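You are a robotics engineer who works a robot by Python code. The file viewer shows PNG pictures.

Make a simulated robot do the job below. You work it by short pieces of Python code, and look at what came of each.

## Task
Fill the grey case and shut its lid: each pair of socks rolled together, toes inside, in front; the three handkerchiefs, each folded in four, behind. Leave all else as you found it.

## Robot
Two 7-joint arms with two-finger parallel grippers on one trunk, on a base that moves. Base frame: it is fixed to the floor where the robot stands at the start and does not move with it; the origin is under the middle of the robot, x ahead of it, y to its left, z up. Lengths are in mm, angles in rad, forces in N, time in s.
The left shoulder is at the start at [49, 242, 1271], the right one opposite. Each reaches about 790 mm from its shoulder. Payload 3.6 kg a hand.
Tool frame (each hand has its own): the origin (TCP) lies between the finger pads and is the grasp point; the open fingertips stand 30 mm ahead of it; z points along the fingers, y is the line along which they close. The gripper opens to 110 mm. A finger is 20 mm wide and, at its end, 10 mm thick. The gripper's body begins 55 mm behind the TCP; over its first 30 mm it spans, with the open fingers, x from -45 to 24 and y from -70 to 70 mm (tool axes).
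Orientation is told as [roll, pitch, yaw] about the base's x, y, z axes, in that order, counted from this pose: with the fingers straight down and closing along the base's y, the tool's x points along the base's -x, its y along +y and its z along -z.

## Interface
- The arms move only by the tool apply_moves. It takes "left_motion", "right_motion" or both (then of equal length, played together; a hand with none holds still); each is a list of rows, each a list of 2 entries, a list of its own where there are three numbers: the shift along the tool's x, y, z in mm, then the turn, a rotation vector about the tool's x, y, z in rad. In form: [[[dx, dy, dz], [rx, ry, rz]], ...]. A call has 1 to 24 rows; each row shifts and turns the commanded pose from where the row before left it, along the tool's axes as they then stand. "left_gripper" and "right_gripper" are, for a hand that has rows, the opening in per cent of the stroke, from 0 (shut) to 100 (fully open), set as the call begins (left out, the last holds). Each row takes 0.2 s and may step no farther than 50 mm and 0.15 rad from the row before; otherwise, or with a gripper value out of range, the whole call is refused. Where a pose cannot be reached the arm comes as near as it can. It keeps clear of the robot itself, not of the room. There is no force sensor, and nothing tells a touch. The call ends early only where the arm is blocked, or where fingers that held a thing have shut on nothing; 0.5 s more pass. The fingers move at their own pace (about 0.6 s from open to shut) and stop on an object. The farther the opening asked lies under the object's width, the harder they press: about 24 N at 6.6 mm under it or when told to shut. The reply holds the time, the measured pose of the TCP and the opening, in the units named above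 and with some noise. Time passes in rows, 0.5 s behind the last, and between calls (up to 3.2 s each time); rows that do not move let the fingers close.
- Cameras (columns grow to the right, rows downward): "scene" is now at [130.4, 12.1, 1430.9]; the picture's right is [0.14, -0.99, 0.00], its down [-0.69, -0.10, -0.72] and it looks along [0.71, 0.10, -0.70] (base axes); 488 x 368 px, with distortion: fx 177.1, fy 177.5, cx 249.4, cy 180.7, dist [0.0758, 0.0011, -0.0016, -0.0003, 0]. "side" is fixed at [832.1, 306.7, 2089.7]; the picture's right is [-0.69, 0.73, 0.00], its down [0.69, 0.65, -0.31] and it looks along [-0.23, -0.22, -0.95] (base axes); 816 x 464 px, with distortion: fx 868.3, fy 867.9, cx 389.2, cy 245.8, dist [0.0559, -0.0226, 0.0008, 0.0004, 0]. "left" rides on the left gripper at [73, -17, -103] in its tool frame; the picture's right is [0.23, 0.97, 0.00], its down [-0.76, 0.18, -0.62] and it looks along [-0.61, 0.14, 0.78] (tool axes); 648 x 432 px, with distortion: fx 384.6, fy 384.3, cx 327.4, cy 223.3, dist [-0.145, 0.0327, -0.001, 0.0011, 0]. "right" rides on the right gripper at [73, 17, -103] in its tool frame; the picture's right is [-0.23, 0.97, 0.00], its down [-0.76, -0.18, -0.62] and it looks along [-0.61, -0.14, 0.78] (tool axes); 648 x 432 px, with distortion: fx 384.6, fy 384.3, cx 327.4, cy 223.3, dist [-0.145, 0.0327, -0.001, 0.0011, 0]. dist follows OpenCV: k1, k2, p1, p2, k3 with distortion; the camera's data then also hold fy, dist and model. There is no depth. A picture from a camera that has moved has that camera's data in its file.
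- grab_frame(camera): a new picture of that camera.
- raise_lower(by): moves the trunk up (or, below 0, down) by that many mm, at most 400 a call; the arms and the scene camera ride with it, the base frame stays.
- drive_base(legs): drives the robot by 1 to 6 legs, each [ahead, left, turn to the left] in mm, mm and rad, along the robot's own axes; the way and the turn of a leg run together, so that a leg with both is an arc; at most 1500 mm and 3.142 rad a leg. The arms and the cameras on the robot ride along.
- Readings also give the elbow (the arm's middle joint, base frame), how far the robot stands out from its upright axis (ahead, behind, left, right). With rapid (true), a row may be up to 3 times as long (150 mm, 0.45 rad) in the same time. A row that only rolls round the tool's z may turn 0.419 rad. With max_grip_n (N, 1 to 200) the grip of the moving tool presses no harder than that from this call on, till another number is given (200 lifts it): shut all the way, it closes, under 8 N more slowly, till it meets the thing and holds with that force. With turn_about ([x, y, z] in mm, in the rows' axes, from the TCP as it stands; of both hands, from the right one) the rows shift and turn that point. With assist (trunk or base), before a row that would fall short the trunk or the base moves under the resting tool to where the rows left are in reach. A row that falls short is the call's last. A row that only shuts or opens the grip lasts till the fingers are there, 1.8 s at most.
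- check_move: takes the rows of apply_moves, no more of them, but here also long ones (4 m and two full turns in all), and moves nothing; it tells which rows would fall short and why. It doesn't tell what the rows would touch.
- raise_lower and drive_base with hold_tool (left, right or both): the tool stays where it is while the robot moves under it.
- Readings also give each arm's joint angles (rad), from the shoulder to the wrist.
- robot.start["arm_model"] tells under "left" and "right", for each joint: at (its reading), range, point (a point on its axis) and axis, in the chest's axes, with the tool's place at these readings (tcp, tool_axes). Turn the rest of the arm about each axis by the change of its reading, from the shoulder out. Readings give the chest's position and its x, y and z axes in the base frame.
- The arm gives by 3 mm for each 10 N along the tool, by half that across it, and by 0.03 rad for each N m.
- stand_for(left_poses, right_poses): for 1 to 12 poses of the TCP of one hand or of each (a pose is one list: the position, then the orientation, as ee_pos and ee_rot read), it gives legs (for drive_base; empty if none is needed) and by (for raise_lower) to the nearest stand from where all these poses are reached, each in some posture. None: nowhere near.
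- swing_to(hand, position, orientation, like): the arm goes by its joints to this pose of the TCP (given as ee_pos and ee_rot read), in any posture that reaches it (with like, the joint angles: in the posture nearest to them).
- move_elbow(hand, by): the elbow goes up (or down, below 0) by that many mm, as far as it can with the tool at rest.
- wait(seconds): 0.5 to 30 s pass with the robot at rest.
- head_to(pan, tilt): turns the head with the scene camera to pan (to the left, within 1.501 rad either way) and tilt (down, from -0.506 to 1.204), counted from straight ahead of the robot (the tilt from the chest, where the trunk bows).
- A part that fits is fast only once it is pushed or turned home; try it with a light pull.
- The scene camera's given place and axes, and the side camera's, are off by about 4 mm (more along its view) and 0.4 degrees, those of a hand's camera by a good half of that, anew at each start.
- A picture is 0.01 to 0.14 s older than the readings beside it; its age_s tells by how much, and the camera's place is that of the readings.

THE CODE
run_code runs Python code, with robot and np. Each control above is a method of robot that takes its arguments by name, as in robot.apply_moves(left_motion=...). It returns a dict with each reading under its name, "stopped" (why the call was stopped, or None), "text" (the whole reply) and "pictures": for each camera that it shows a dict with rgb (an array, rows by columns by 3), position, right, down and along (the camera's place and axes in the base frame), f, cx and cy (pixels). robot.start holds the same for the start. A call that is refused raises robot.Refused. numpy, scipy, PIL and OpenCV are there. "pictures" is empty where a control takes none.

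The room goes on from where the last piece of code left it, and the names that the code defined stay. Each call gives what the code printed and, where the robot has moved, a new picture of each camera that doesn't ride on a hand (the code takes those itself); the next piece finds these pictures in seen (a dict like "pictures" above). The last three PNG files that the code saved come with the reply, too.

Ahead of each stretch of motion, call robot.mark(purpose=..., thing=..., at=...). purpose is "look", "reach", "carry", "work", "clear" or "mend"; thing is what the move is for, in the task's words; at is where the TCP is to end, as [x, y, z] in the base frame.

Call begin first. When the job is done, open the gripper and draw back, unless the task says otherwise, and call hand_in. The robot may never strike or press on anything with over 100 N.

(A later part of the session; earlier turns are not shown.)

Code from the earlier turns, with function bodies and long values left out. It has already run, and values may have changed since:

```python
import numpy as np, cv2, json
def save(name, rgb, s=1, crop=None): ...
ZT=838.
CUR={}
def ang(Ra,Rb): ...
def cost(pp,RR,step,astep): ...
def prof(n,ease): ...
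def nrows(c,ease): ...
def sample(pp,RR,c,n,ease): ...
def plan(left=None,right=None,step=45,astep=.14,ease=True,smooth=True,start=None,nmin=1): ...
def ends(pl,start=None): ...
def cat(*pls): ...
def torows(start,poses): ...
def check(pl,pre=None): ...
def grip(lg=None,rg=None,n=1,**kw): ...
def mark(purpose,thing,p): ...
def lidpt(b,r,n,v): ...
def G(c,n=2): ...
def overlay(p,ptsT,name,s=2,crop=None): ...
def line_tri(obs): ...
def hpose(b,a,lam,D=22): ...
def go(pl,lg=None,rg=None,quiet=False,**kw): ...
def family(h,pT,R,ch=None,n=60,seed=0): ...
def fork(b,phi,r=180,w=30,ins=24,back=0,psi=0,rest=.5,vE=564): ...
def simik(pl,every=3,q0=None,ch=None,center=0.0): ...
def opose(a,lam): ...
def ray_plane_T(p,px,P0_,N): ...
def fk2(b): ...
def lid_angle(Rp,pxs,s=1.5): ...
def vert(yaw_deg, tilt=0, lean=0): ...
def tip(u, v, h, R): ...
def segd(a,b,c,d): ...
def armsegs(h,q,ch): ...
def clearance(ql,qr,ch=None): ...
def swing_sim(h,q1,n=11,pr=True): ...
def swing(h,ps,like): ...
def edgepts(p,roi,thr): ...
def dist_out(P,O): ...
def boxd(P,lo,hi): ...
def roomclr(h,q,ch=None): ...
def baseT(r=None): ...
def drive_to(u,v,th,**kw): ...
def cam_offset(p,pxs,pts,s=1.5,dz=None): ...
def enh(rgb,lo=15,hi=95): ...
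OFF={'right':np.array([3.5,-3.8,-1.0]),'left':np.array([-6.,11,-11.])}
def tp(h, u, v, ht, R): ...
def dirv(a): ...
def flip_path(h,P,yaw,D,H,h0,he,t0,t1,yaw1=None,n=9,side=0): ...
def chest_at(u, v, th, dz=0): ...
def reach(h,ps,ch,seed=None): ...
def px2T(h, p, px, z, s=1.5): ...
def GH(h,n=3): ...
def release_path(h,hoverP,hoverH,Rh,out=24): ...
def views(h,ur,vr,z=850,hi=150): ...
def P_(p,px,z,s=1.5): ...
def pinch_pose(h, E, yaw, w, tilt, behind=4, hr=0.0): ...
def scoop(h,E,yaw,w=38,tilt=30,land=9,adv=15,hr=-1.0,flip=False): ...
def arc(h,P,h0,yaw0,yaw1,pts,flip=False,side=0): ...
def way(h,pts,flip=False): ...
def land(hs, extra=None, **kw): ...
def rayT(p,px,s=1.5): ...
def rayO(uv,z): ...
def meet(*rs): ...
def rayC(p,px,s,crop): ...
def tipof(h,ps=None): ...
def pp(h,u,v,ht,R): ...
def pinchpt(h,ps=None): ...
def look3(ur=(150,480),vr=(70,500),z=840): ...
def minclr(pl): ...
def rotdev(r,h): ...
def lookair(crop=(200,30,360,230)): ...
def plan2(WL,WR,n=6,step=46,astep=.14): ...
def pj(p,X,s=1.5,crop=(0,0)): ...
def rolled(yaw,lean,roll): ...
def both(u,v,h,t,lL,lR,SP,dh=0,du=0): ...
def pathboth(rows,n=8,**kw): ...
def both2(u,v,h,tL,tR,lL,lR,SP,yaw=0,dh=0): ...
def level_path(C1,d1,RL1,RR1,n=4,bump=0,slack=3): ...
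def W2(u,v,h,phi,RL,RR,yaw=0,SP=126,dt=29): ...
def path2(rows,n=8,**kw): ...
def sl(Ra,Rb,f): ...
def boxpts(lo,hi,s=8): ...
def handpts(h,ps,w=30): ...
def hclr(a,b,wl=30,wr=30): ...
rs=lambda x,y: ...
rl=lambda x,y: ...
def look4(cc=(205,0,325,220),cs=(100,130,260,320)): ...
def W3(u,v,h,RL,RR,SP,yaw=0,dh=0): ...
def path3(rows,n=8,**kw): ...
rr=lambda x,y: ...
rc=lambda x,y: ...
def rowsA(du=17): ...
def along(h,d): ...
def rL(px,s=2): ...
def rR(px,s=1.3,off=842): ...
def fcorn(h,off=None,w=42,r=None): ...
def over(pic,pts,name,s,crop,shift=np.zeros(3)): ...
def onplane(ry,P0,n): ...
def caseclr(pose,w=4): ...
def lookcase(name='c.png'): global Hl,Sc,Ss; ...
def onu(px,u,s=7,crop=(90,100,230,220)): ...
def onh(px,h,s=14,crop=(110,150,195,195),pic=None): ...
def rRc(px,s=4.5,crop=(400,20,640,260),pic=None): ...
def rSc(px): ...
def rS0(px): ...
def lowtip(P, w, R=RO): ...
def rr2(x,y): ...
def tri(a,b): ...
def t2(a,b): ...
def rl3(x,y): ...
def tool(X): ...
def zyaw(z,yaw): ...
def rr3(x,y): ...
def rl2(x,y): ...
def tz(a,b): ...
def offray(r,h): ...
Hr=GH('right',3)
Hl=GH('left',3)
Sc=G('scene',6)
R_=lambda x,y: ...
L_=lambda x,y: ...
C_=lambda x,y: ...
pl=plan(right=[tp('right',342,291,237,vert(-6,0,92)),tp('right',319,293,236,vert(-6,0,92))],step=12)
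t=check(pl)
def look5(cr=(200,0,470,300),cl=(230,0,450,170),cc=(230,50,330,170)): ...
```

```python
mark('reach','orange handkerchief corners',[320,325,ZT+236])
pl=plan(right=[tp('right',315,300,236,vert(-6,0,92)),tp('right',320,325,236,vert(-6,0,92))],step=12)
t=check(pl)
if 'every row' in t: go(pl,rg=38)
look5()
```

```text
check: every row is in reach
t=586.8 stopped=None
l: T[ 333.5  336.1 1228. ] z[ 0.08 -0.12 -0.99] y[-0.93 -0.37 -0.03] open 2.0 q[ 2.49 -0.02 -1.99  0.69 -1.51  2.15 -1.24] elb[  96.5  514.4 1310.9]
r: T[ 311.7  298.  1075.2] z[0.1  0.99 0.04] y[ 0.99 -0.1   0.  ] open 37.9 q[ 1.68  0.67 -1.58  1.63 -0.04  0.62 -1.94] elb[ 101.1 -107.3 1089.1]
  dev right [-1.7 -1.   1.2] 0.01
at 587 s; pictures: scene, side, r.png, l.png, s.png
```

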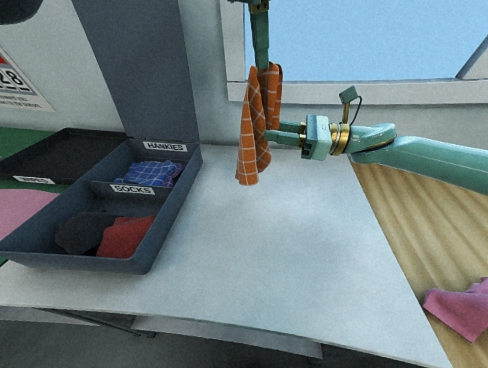

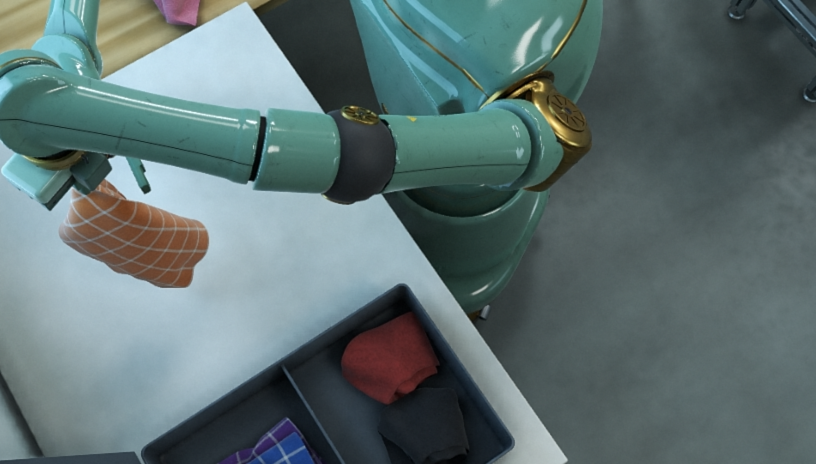

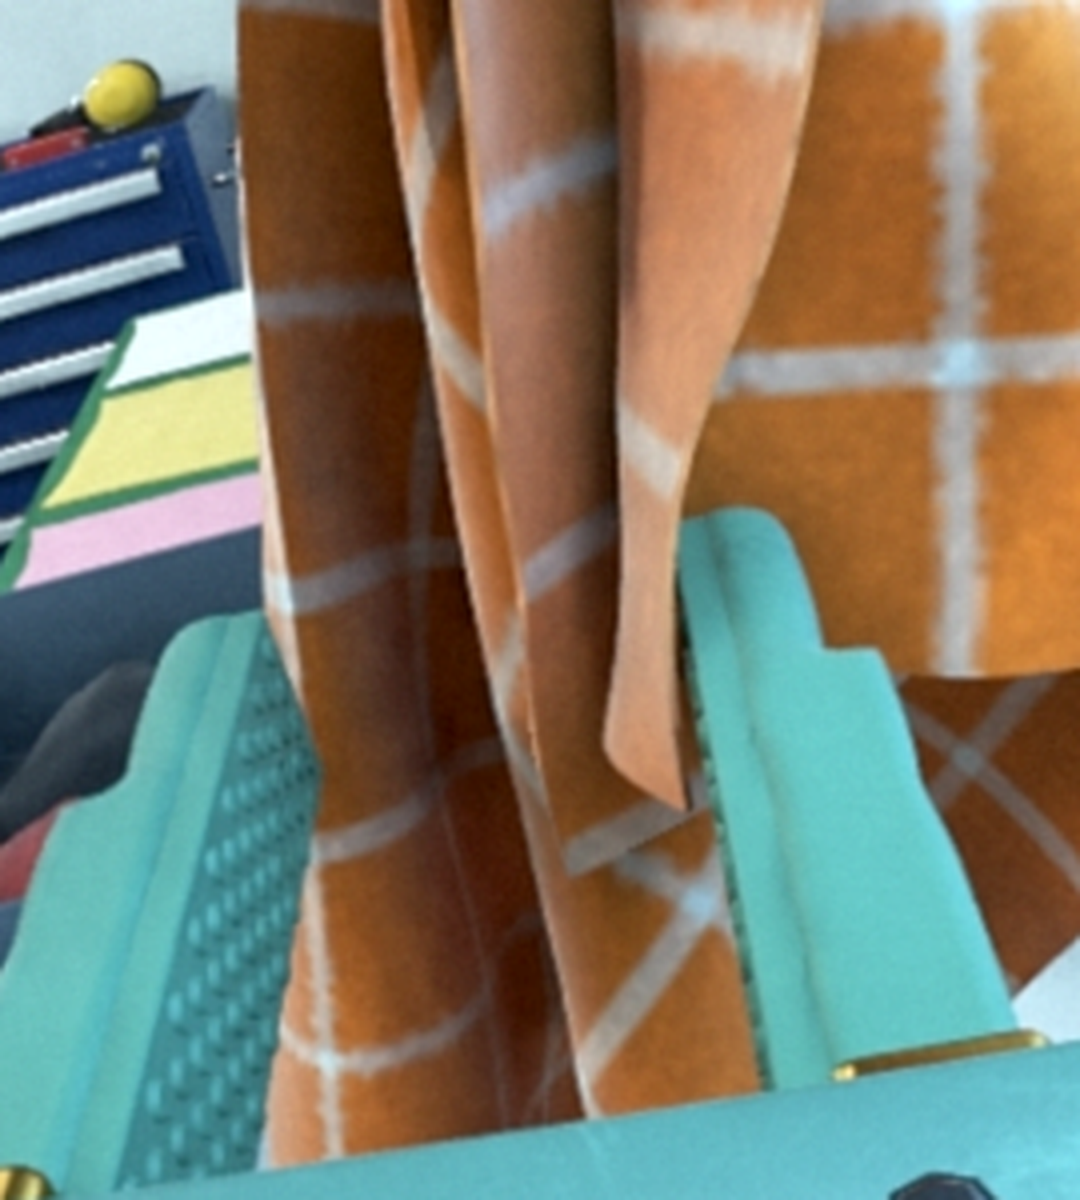

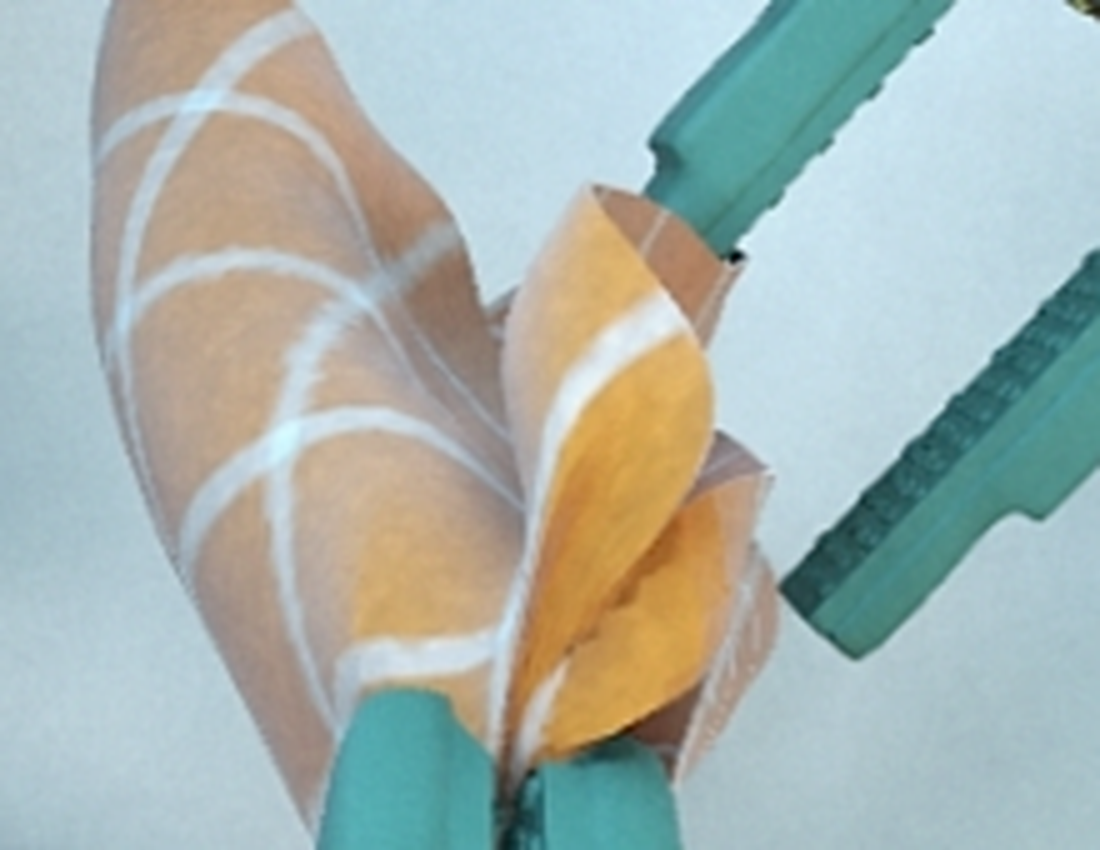

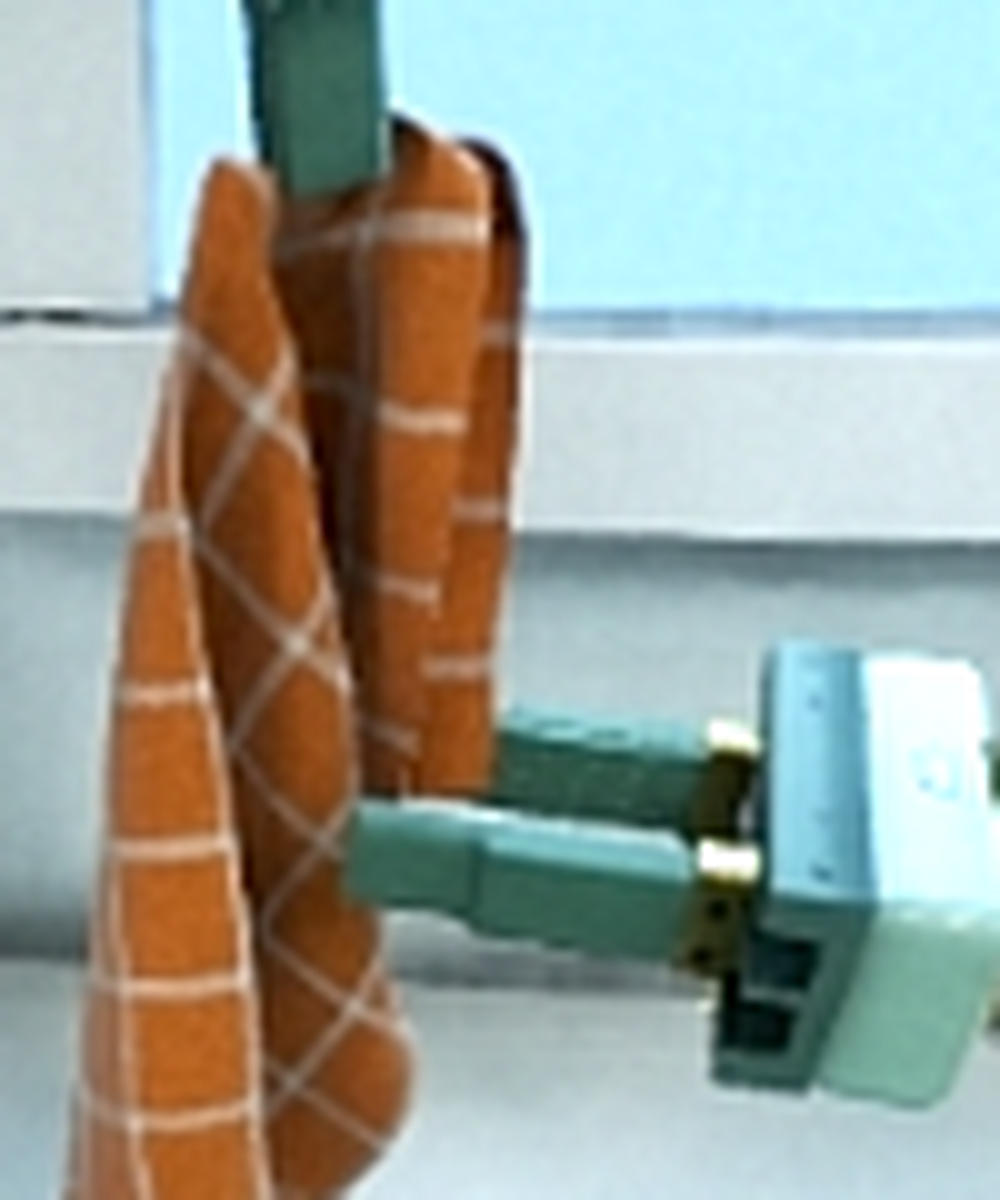

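```python
print('F',meet(R_(685,810),L_(745,260)),meet(R_(672,478),C_(495,662)))
print('N',meet(R_(568,875),L_(718,432)),'Nline',meet(R_(523,590),C_(415,745)),meet(R_(487,225),C_(438,600)))
print(CUR['right'][0],tipof('right'))
```

```text
F (array([329.3, 299.6, 229.5]), [3.7, 3.7]) (array([337.5, 298. , 262. ]), [1.9, 1.9])
N (array([316.3, 320.5, 211.4]), [4.6, 4.6]) Nline (array([324.1, 314.3, 248.4]), [1.8, 1.8]) (array([328. , 312.6, 280.2]), [1.0, 1.0])
[ 313.36605638  298.98251821 1073.9530151 ] [320. 325. 236.]
at 587 s; pictures: none, as the robot has not moved
```

```python
mark('work','orange handkerchief corners',[339,322,ZT+236])
pl=plan(left=[tp('left',335,345,350,vert(228,-2,8))],right=[tp('right',340,322,236,vert(-8,0,92))],step=12,astep=.1)
t=check(pl)
if 'every row' in t: go(pl,rg=30)
look5()
```

```text
check: every row is in reach
t=589.1 stopped=None
l: T[ 332.3  334.8 1228.3] z[ 0.13 -0.07 -0.99] y[-0.67 -0.74 -0.03] open 2.0 q[ 2.53 -0.03 -2.05  0.74 -1.47  2.09 -0.74] elb[  88.9  511.7 1319.8]
r: T[ 330.9  294.8 1075.2] z[0.13 0.99 0.04] y[ 0.99 -0.13 -0.  ] open 29.9 q[ 1.68  0.64 -1.57  1.57 -0.05  0.63 -1.93] elb[ 104.8 -101.4 1089. ]
  dev right [-1.4 -1.3  1.2] 0.01
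at 590 s; pictures: scene, side, r.png, l.png, s.png
```

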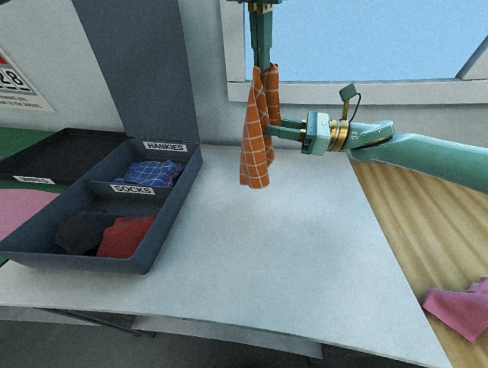

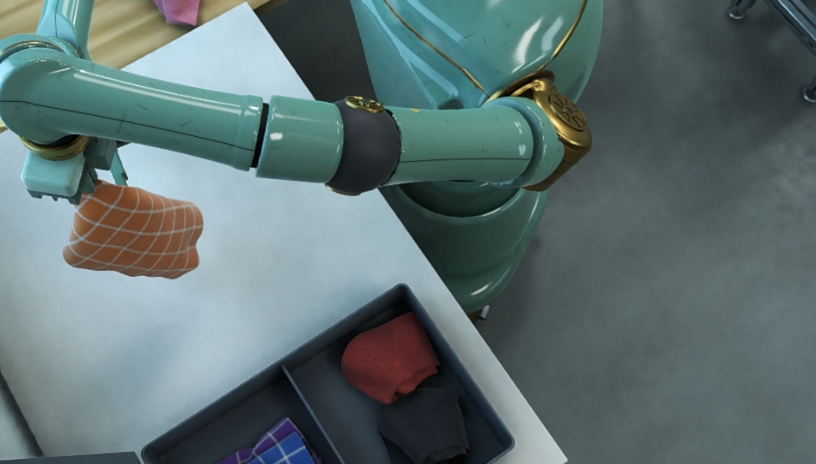

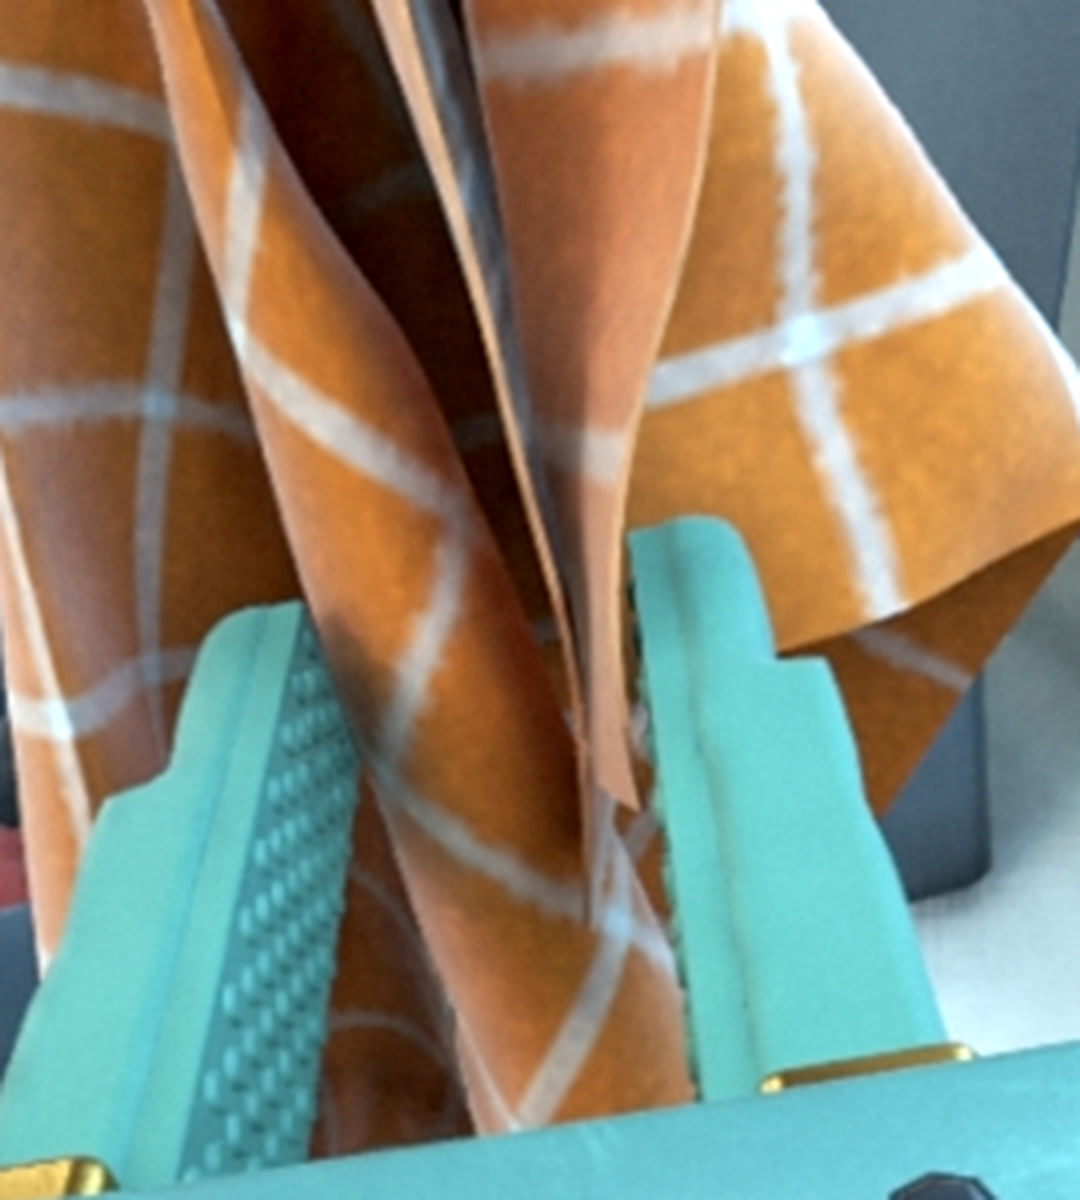

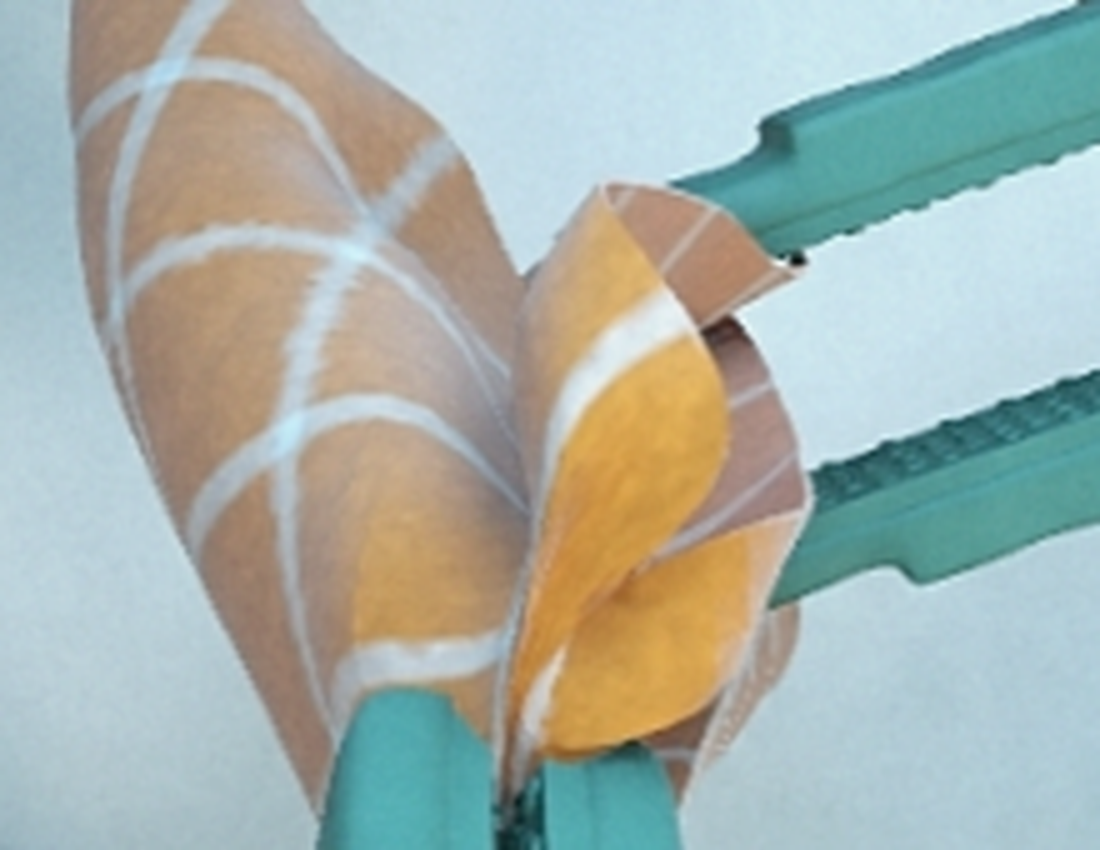

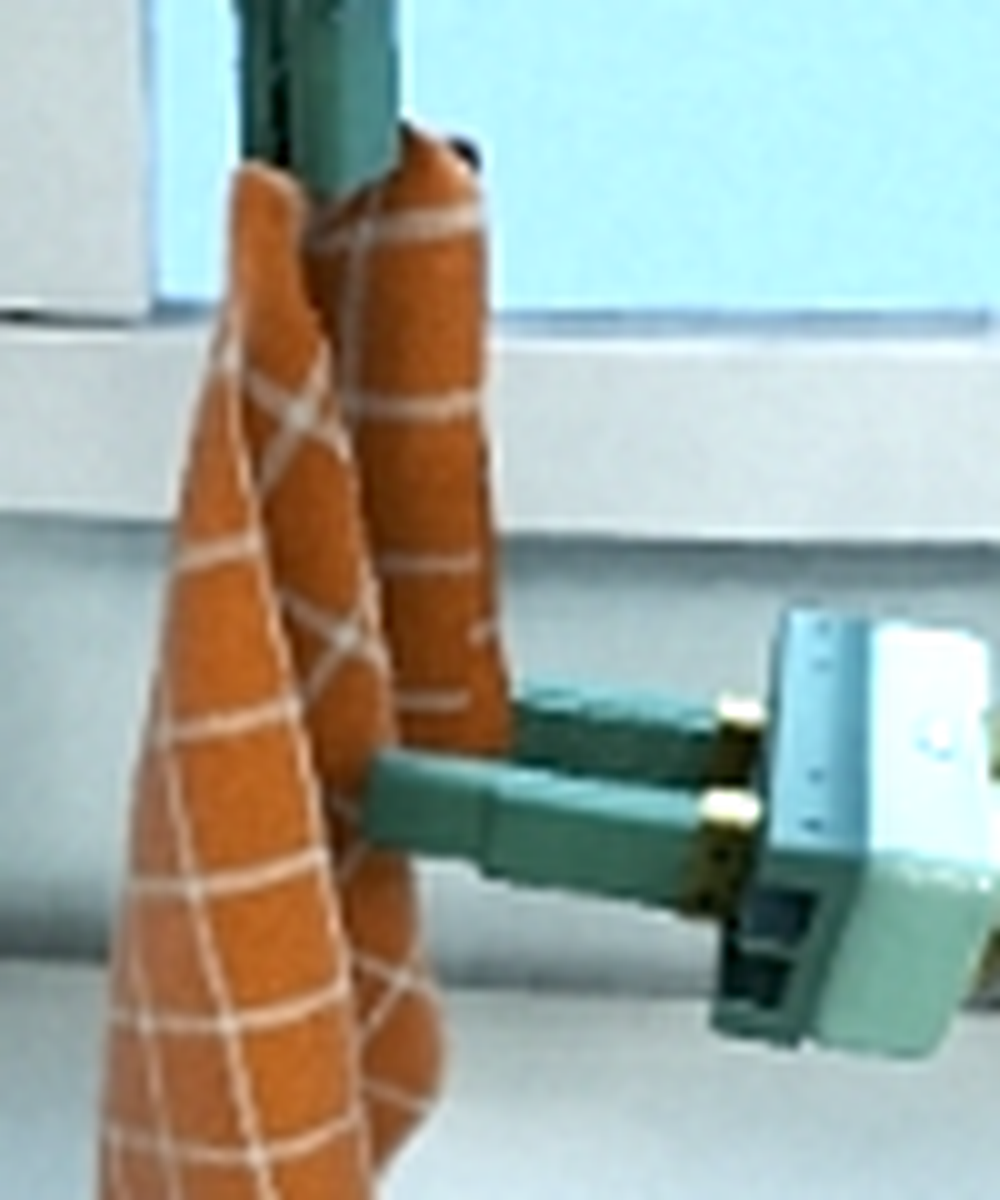

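```python
print('F',meet(R_(637,807),L_(805,263)),meet(R_(620,455),C_(497,628)))
print('N',meet(R_(592,925),L_(730,318)),'Nline',meet(R_(565,640),C_(467,700)),meet(R_(450,210),C_(478,560)))
print('cone',meet(R_(455,510),C_(352,637)),meet(R_(240,335),C_(352,637)),meet(R_(455,510),C_(390,660)),meet(R_(617,918),C_(405,975)),meet(R_(385,770),C_(355,830)))
for nm,a,b in(('a',(240,335),(352,637)),):pass
def Rh(x,y,h):
    o,d=R_(x,y);s=(ZT+h-o[2])/d[2];return (o+s*d-[0,0,ZT]).round(1)
def Ru(x,y,v):
    o,d=R_(x,y);s=(v-o[1])/d[1];return (o+s*d-[0,0,ZT]).round(1)
def Cu(x,y,u):
    o,d=C_(x,y);s=(u-o[0])/d[0];return (o+s*d-[0,0,ZT]).round(1)
for p in((385,665),(398,740),(415,860),(440,1050)):print(p,Cu(*p,335),Cu(*p,345))
print('near fingertip in scene',Cu(372,755,320),Cu(362,838,315))
```

```text
F (array([345.1, 294.4, 232.2]), [3.5, 3.5]) (array([354.1, 297.8, 263.3]), [1.6, 1.6])
N (array([339.6, 305.2, 212.6]), [2.8, 2.8]) Nline (array([347.3, 302.4, 247.8]), [2.9, 2.9]) (array([345.6, 304.5, 282.7]), [0.6, 0.6])
cone (array([342.9, 328.7, 257.6]), [8.5, 8.5]) (array([324.9, 330.5, 272.8]), [1.5, 1.5]) (array([341.7, 320.7, 257. ]), [4.9, 4.9]) (array([340.3, 317.8, 190.3]), [11.2, 11.2]) (array([326.1, 326.4, 225.7]), [2.0, 2.0])
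(385, 665) [335.  323.3 263.9] [345.  323.4 259.3]
(398, 740) [335.  318.9 246.3] [345.  318.9 241.2]
(415, 860) [335.  312.3 215.5] [345.  312.2 209.7]
(440, 1050) [335.  300.9 159.4] [345.  300.4 152.2]
near fingertip in scene [320.  324.5 249.9] [315.  325.4 232. ]
at 590 s; pictures: none, as the robot has not moved
```

```python
mark('reach','orange handkerchief corners',[350,325,ZT+235])
pl=plan(right=[tp('right',339,312,235,vert(-8,0,92))],nmin=1)
go(pl,quiet=True)
pl=plan(right=[tp('right',347,312,235,vert(-8,0,92)),tp('right',349,316,235,vert(-8,0,92)),tp('right',351,326,235,vert(-8,0,92))],step=7)
print(len(pl['right']))
go(pl,rg=14)
look5()
```

```text
dev right [-1.  -1.2  1.3] 0.009
5
t=591.9 stopped=None
l: T[ 332.2  334.7 1228.2] z[ 0.13 -0.07 -0.99] y[-0.67 -0.74 -0.03] open 2.0 q[ 2.53 -0.03 -2.05  0.74 -1.47  2.09 -0.74] elb[  88.9  511.7 1319.8]
r: T[ 341.9  299.4 1074.8] z[0.13 0.99 0.04] y[ 0.99 -0.13 -0.  ] open 13.9 q[ 1.69  0.61 -1.59  1.51 -0.03  0.66 -1.96] elb[ 110.5  -91.6 1092.2]
  dev right [-1.4 -0.7  1.8] 0.01
at 592 s; pictures: scene, side, r.png, l.png, s.png
```

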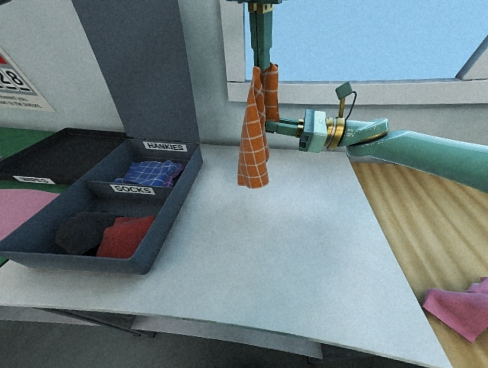

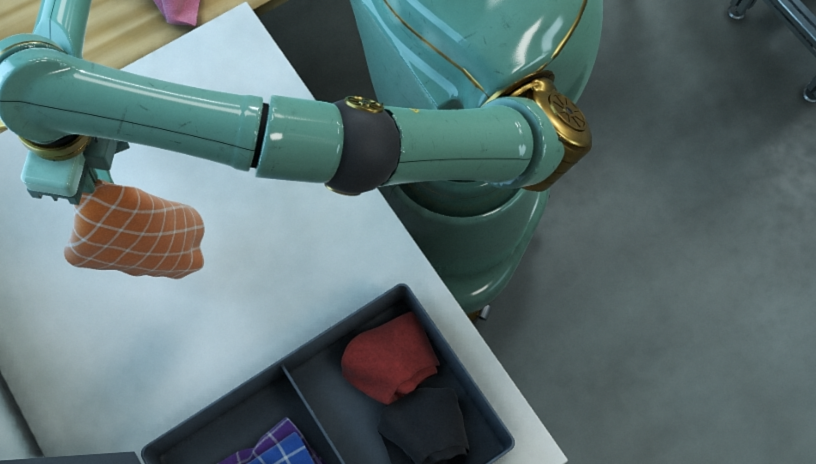

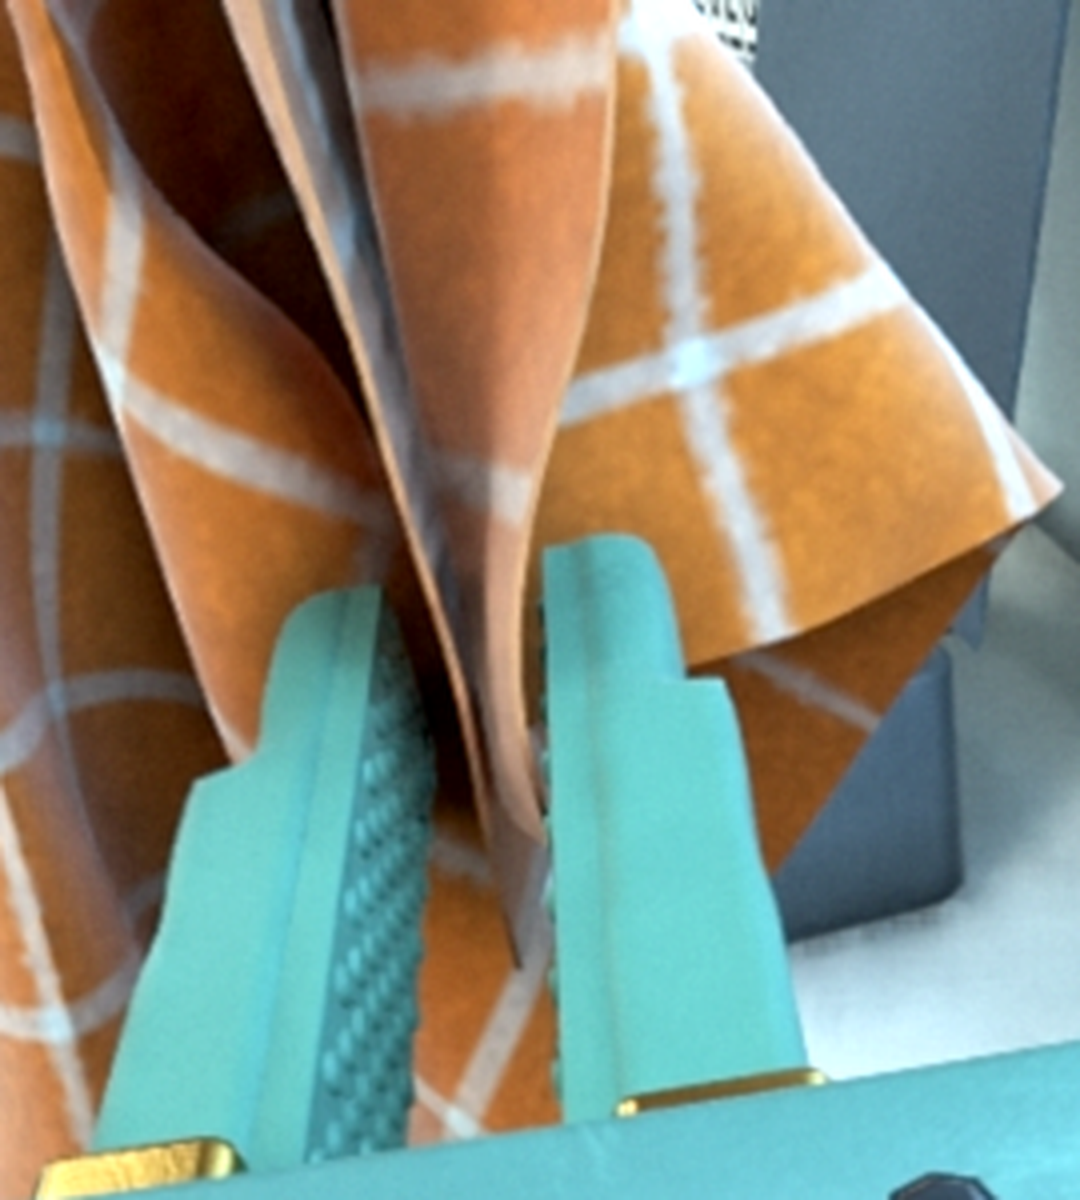

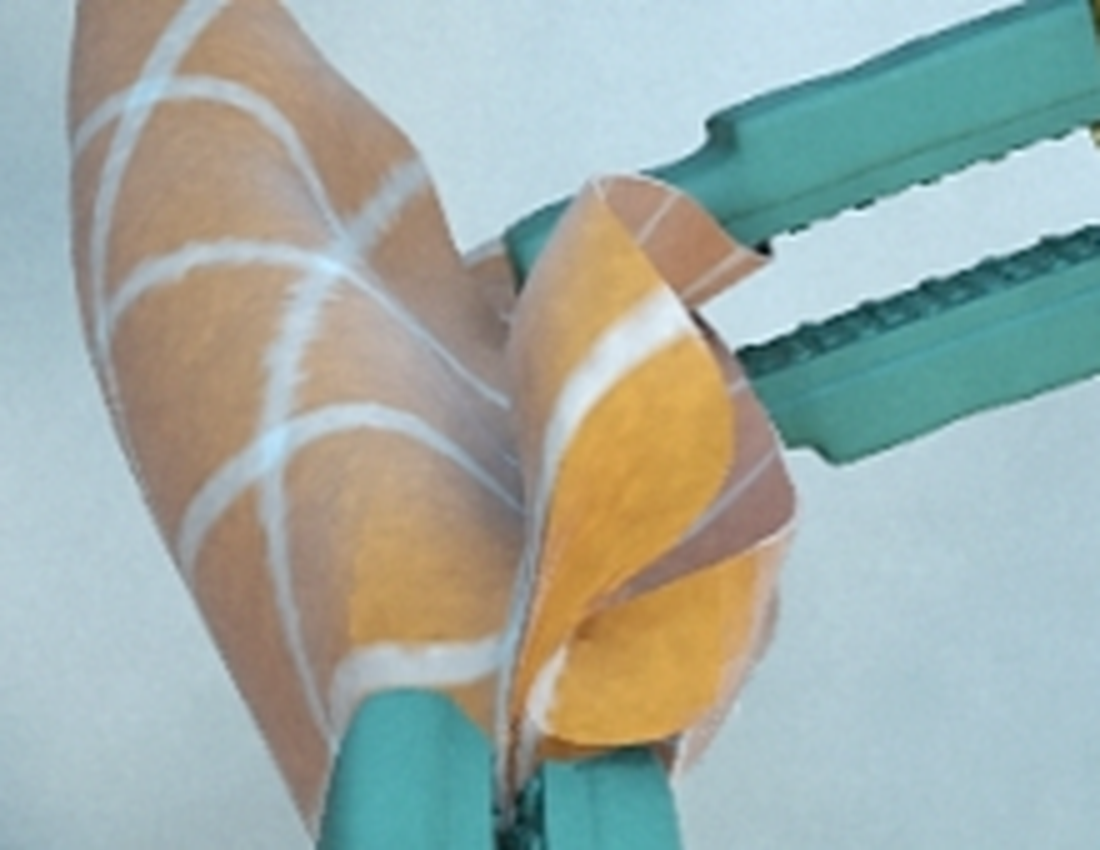

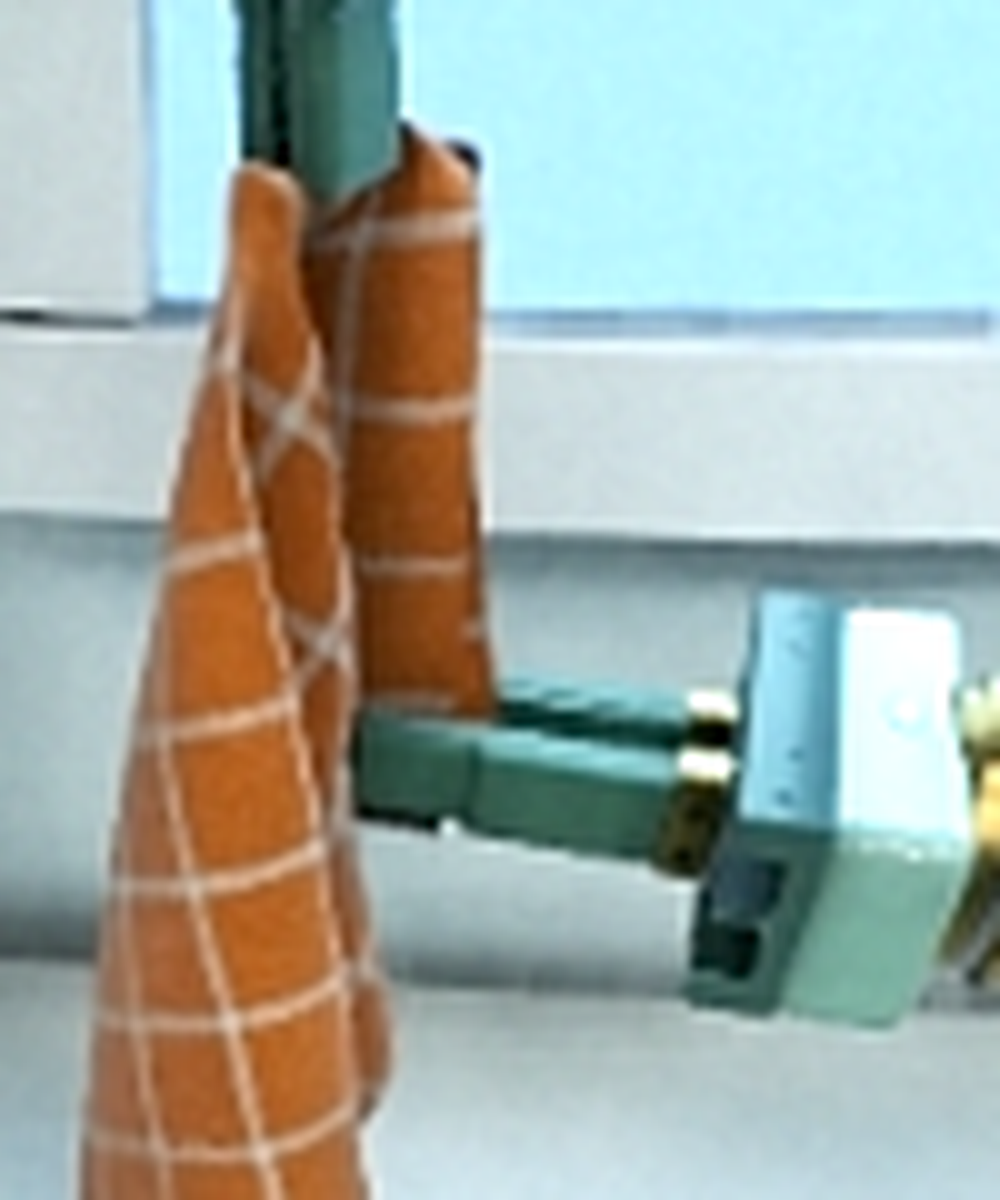

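```python
r=grip(rg=0)
look5()
print(pinchpt('left'),pinchpt('right'),np.linalg.norm(pinchpt('left')-pinchpt('right')))
```

```text
t=592.9 stopped=None
l: T[ 332.3  334.7 1228.2] z[ 0.13 -0.07 -0.99] y[-0.67 -0.74 -0.03] open 2.0 q[ 2.53 -0.03 -2.05  0.74 -1.47  2.09 -0.74] elb[  88.9  511.7 1319.8]
r: T[ 341.8  299.  1074.8] z[0.14 0.99 0.04] y[ 0.99 -0.14 -0.  ] open 2.3 q[ 1.69  0.61 -1.59  1.51 -0.03  0.66 -1.96] elb[ 110.6  -92.7 1092. ]
  dev right [-1.5 -1.1  1.8] 0.009
[335. 345. 350.] [351. 326. 235.] 117.65202930676544
at 594 s; pictures: scene, side, r.png, l.png, s.png
```

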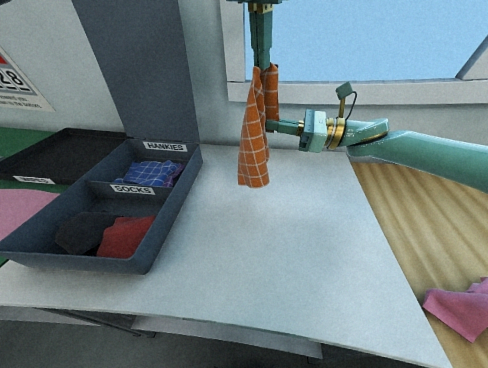

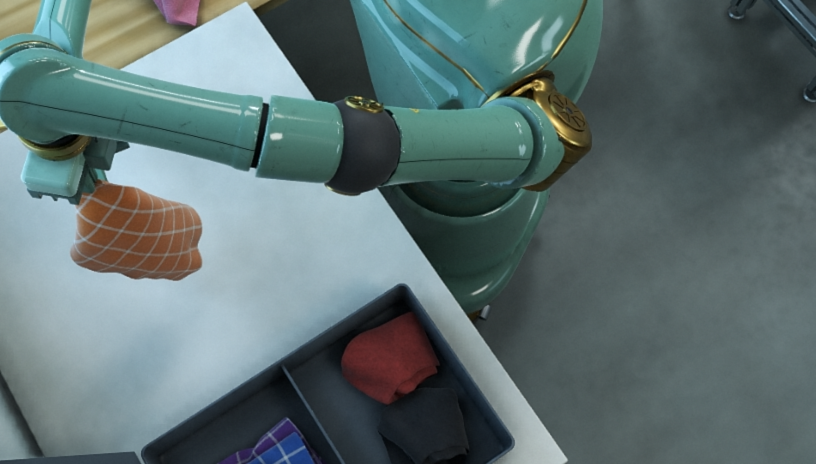

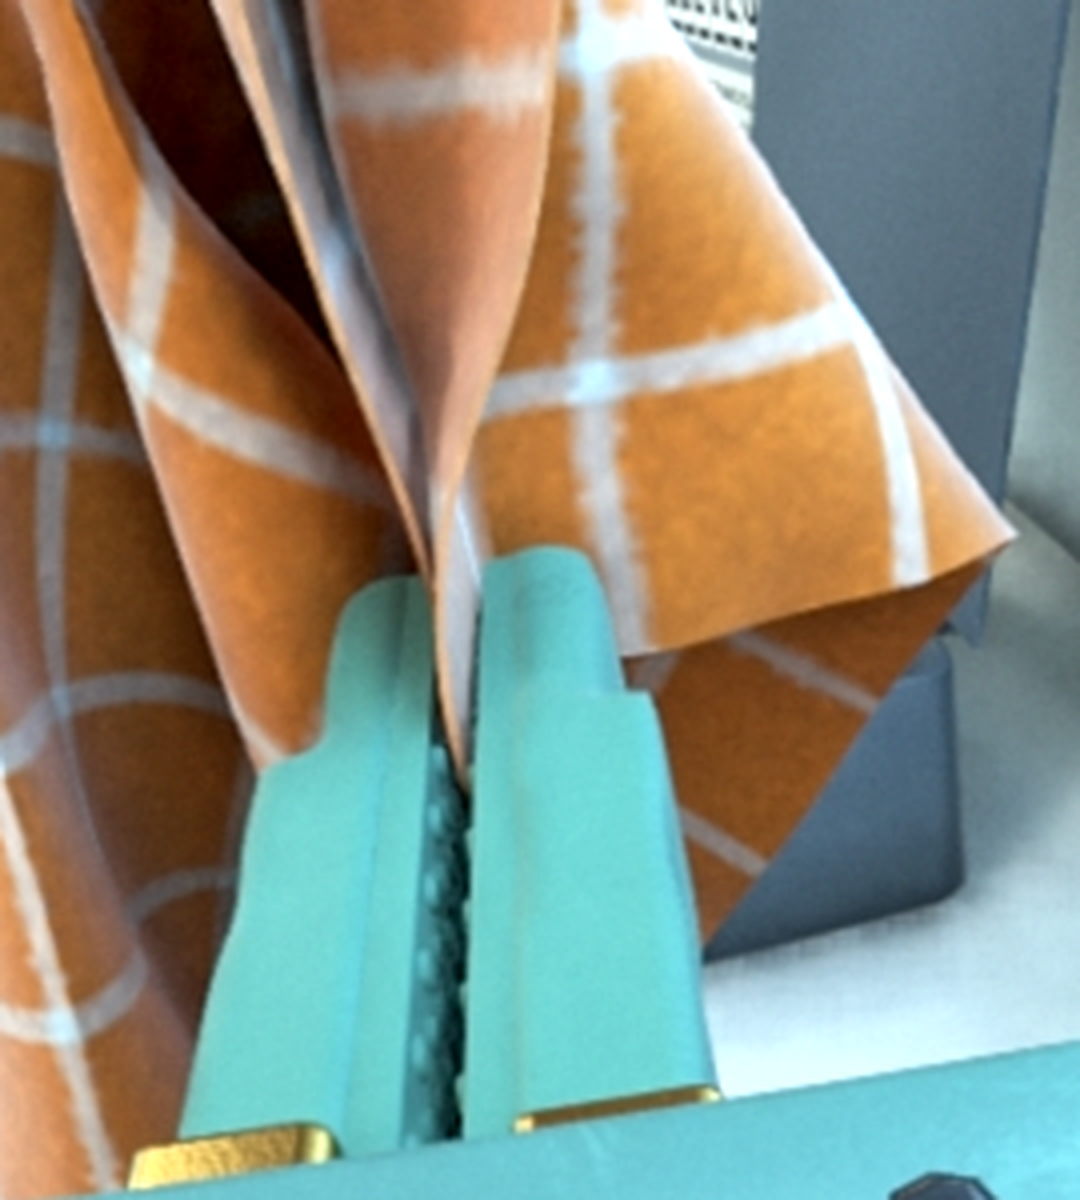

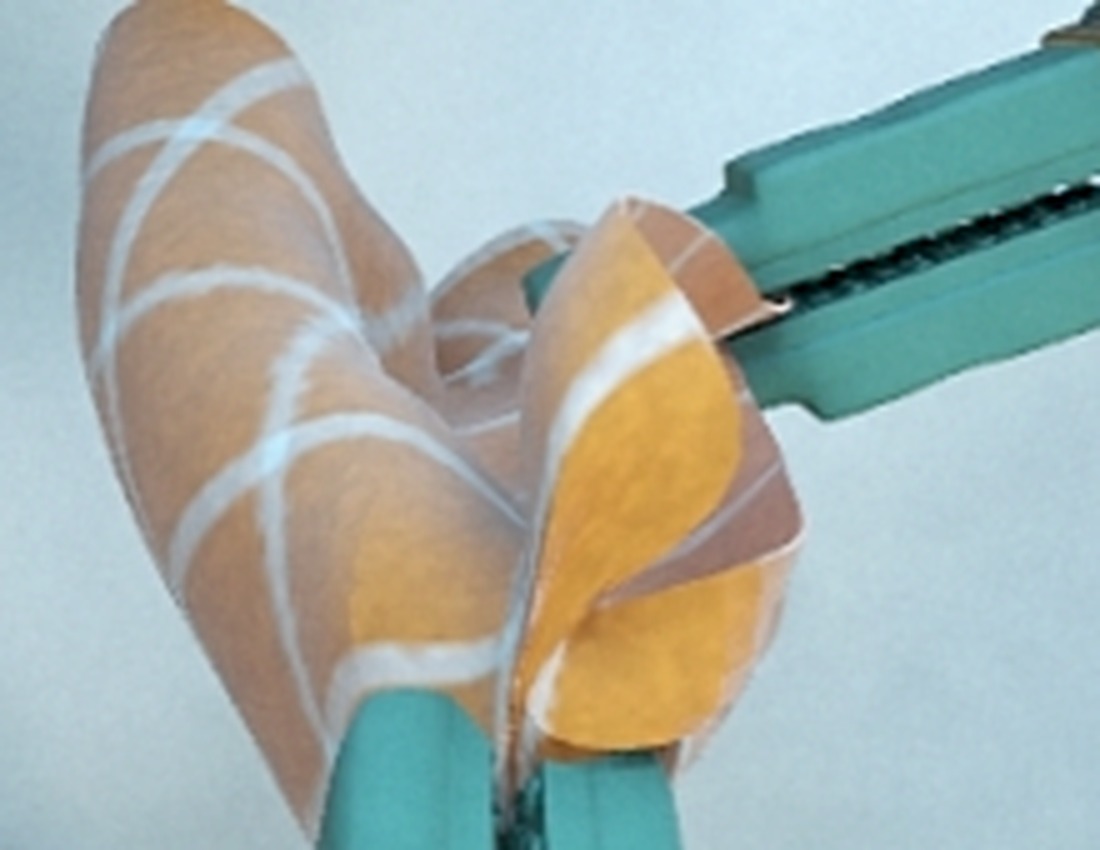

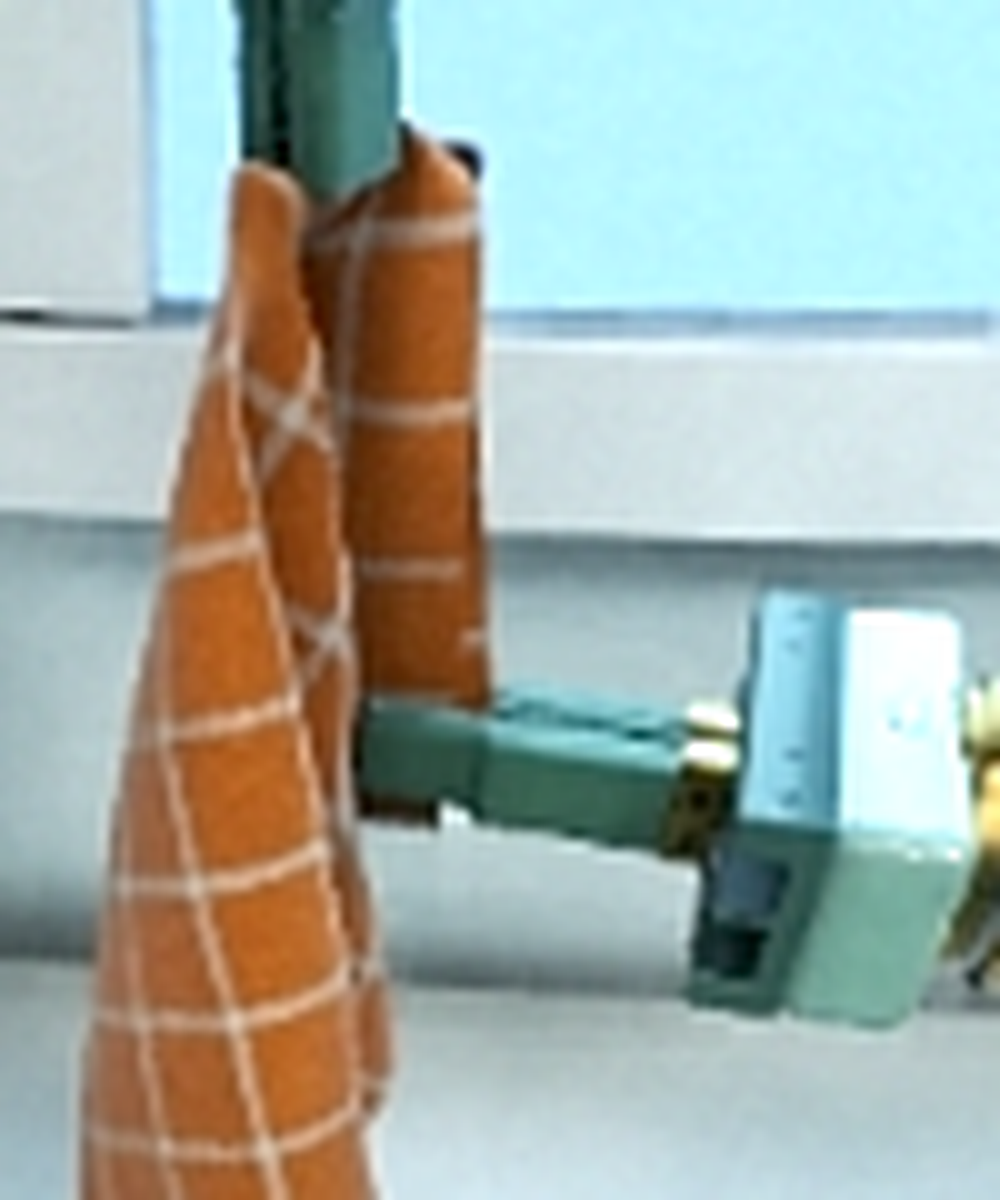

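```python
OFF['left']=np.array([-1,4.5,-10.5])
print(pinchpt('left'),pinchpt('right'))
WL,WR=level_path((352,335,297),np.array([0,121,-20.]),vert(180,0,72),vert(0,4,18),n=4,bump=8,slack=3)
pl=plan2(WL,WR,n=8)
print(len(pl['left']))
for a,b in zip(pl['left'],pl['right']):print(pinchpt('left',a).round(),pinchpt('right',b).round(),round(np.linalg.norm(pinchpt('left',a)-pinchpt('right',b))),hclr(a,b,3,3)[0])
t=check(pl)
```

```text
[335.  337.5 350.5] [351. 326. 235.]
13
[336. 342. 351.] [351. 322. 237.] 116 104.4
[336. 348. 351.] [352. 317. 241.] 116 103.5
[337. 354. 351.] [352. 310. 245.] 116 103.4
[338. 362. 350.] [353. 303. 250.] 116 103.6
[339. 369. 346.] [353. 296. 256.] 117 103.3
[341. 376. 341.] [353. 290. 264.] 117 102.8
[343. 383. 334.] [353. 284. 272.] 117 102.9
[344. 388. 326.] [353. 280. 279.] 118 103.7
[346. 392. 317.] [353. 277. 286.] 119 104.6
[348. 394. 308.] [353. 275. 293.] 119 105.1
[350. 395. 300.] [352. 275. 299.] 120 105.8
[351. 395. 292.] [352. 275. 303.] 121 107.3
[352. 396. 287.] [352. 275. 307.] 123 109.1
check: every row is in reach
at 594 s; pictures: scene, side
```

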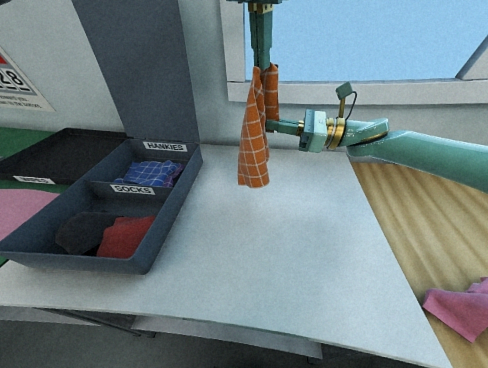

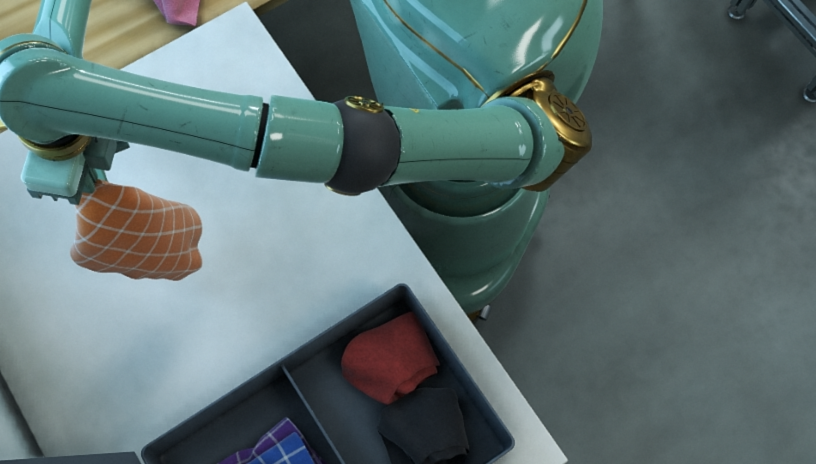

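```python
mark('work','orange handkerchief, folded in two',[352,335,ZT+297])
go(pl)
look4((175,20,345,230),(40,100,330,400))
```

```text
t=597.0 stopped=None
l: T[ 353.4  418.7 1144.2] z[ 0.   -0.95 -0.31] y[-1. -0.  0.] open 2.0 q[ 1.83  0.74 -1.36  1.33 -0.9   1.29 -1.46] elb[ 106.1  735.1 1135. ]
r: T[ 345.7  267.3 1175.3] z[ 0.06  0.31 -0.95] y[ 1.   -0.    0.06] open 2.3 q[ 2.5   0.09 -2.19  0.93 -1.    1.7  -1.49] elb[  89.2   57.6 1310.1]
  dev right [-0.8 -1.7  0.8] 0.008
at 599 s; pictures: scene, side, r.png, l.png
```

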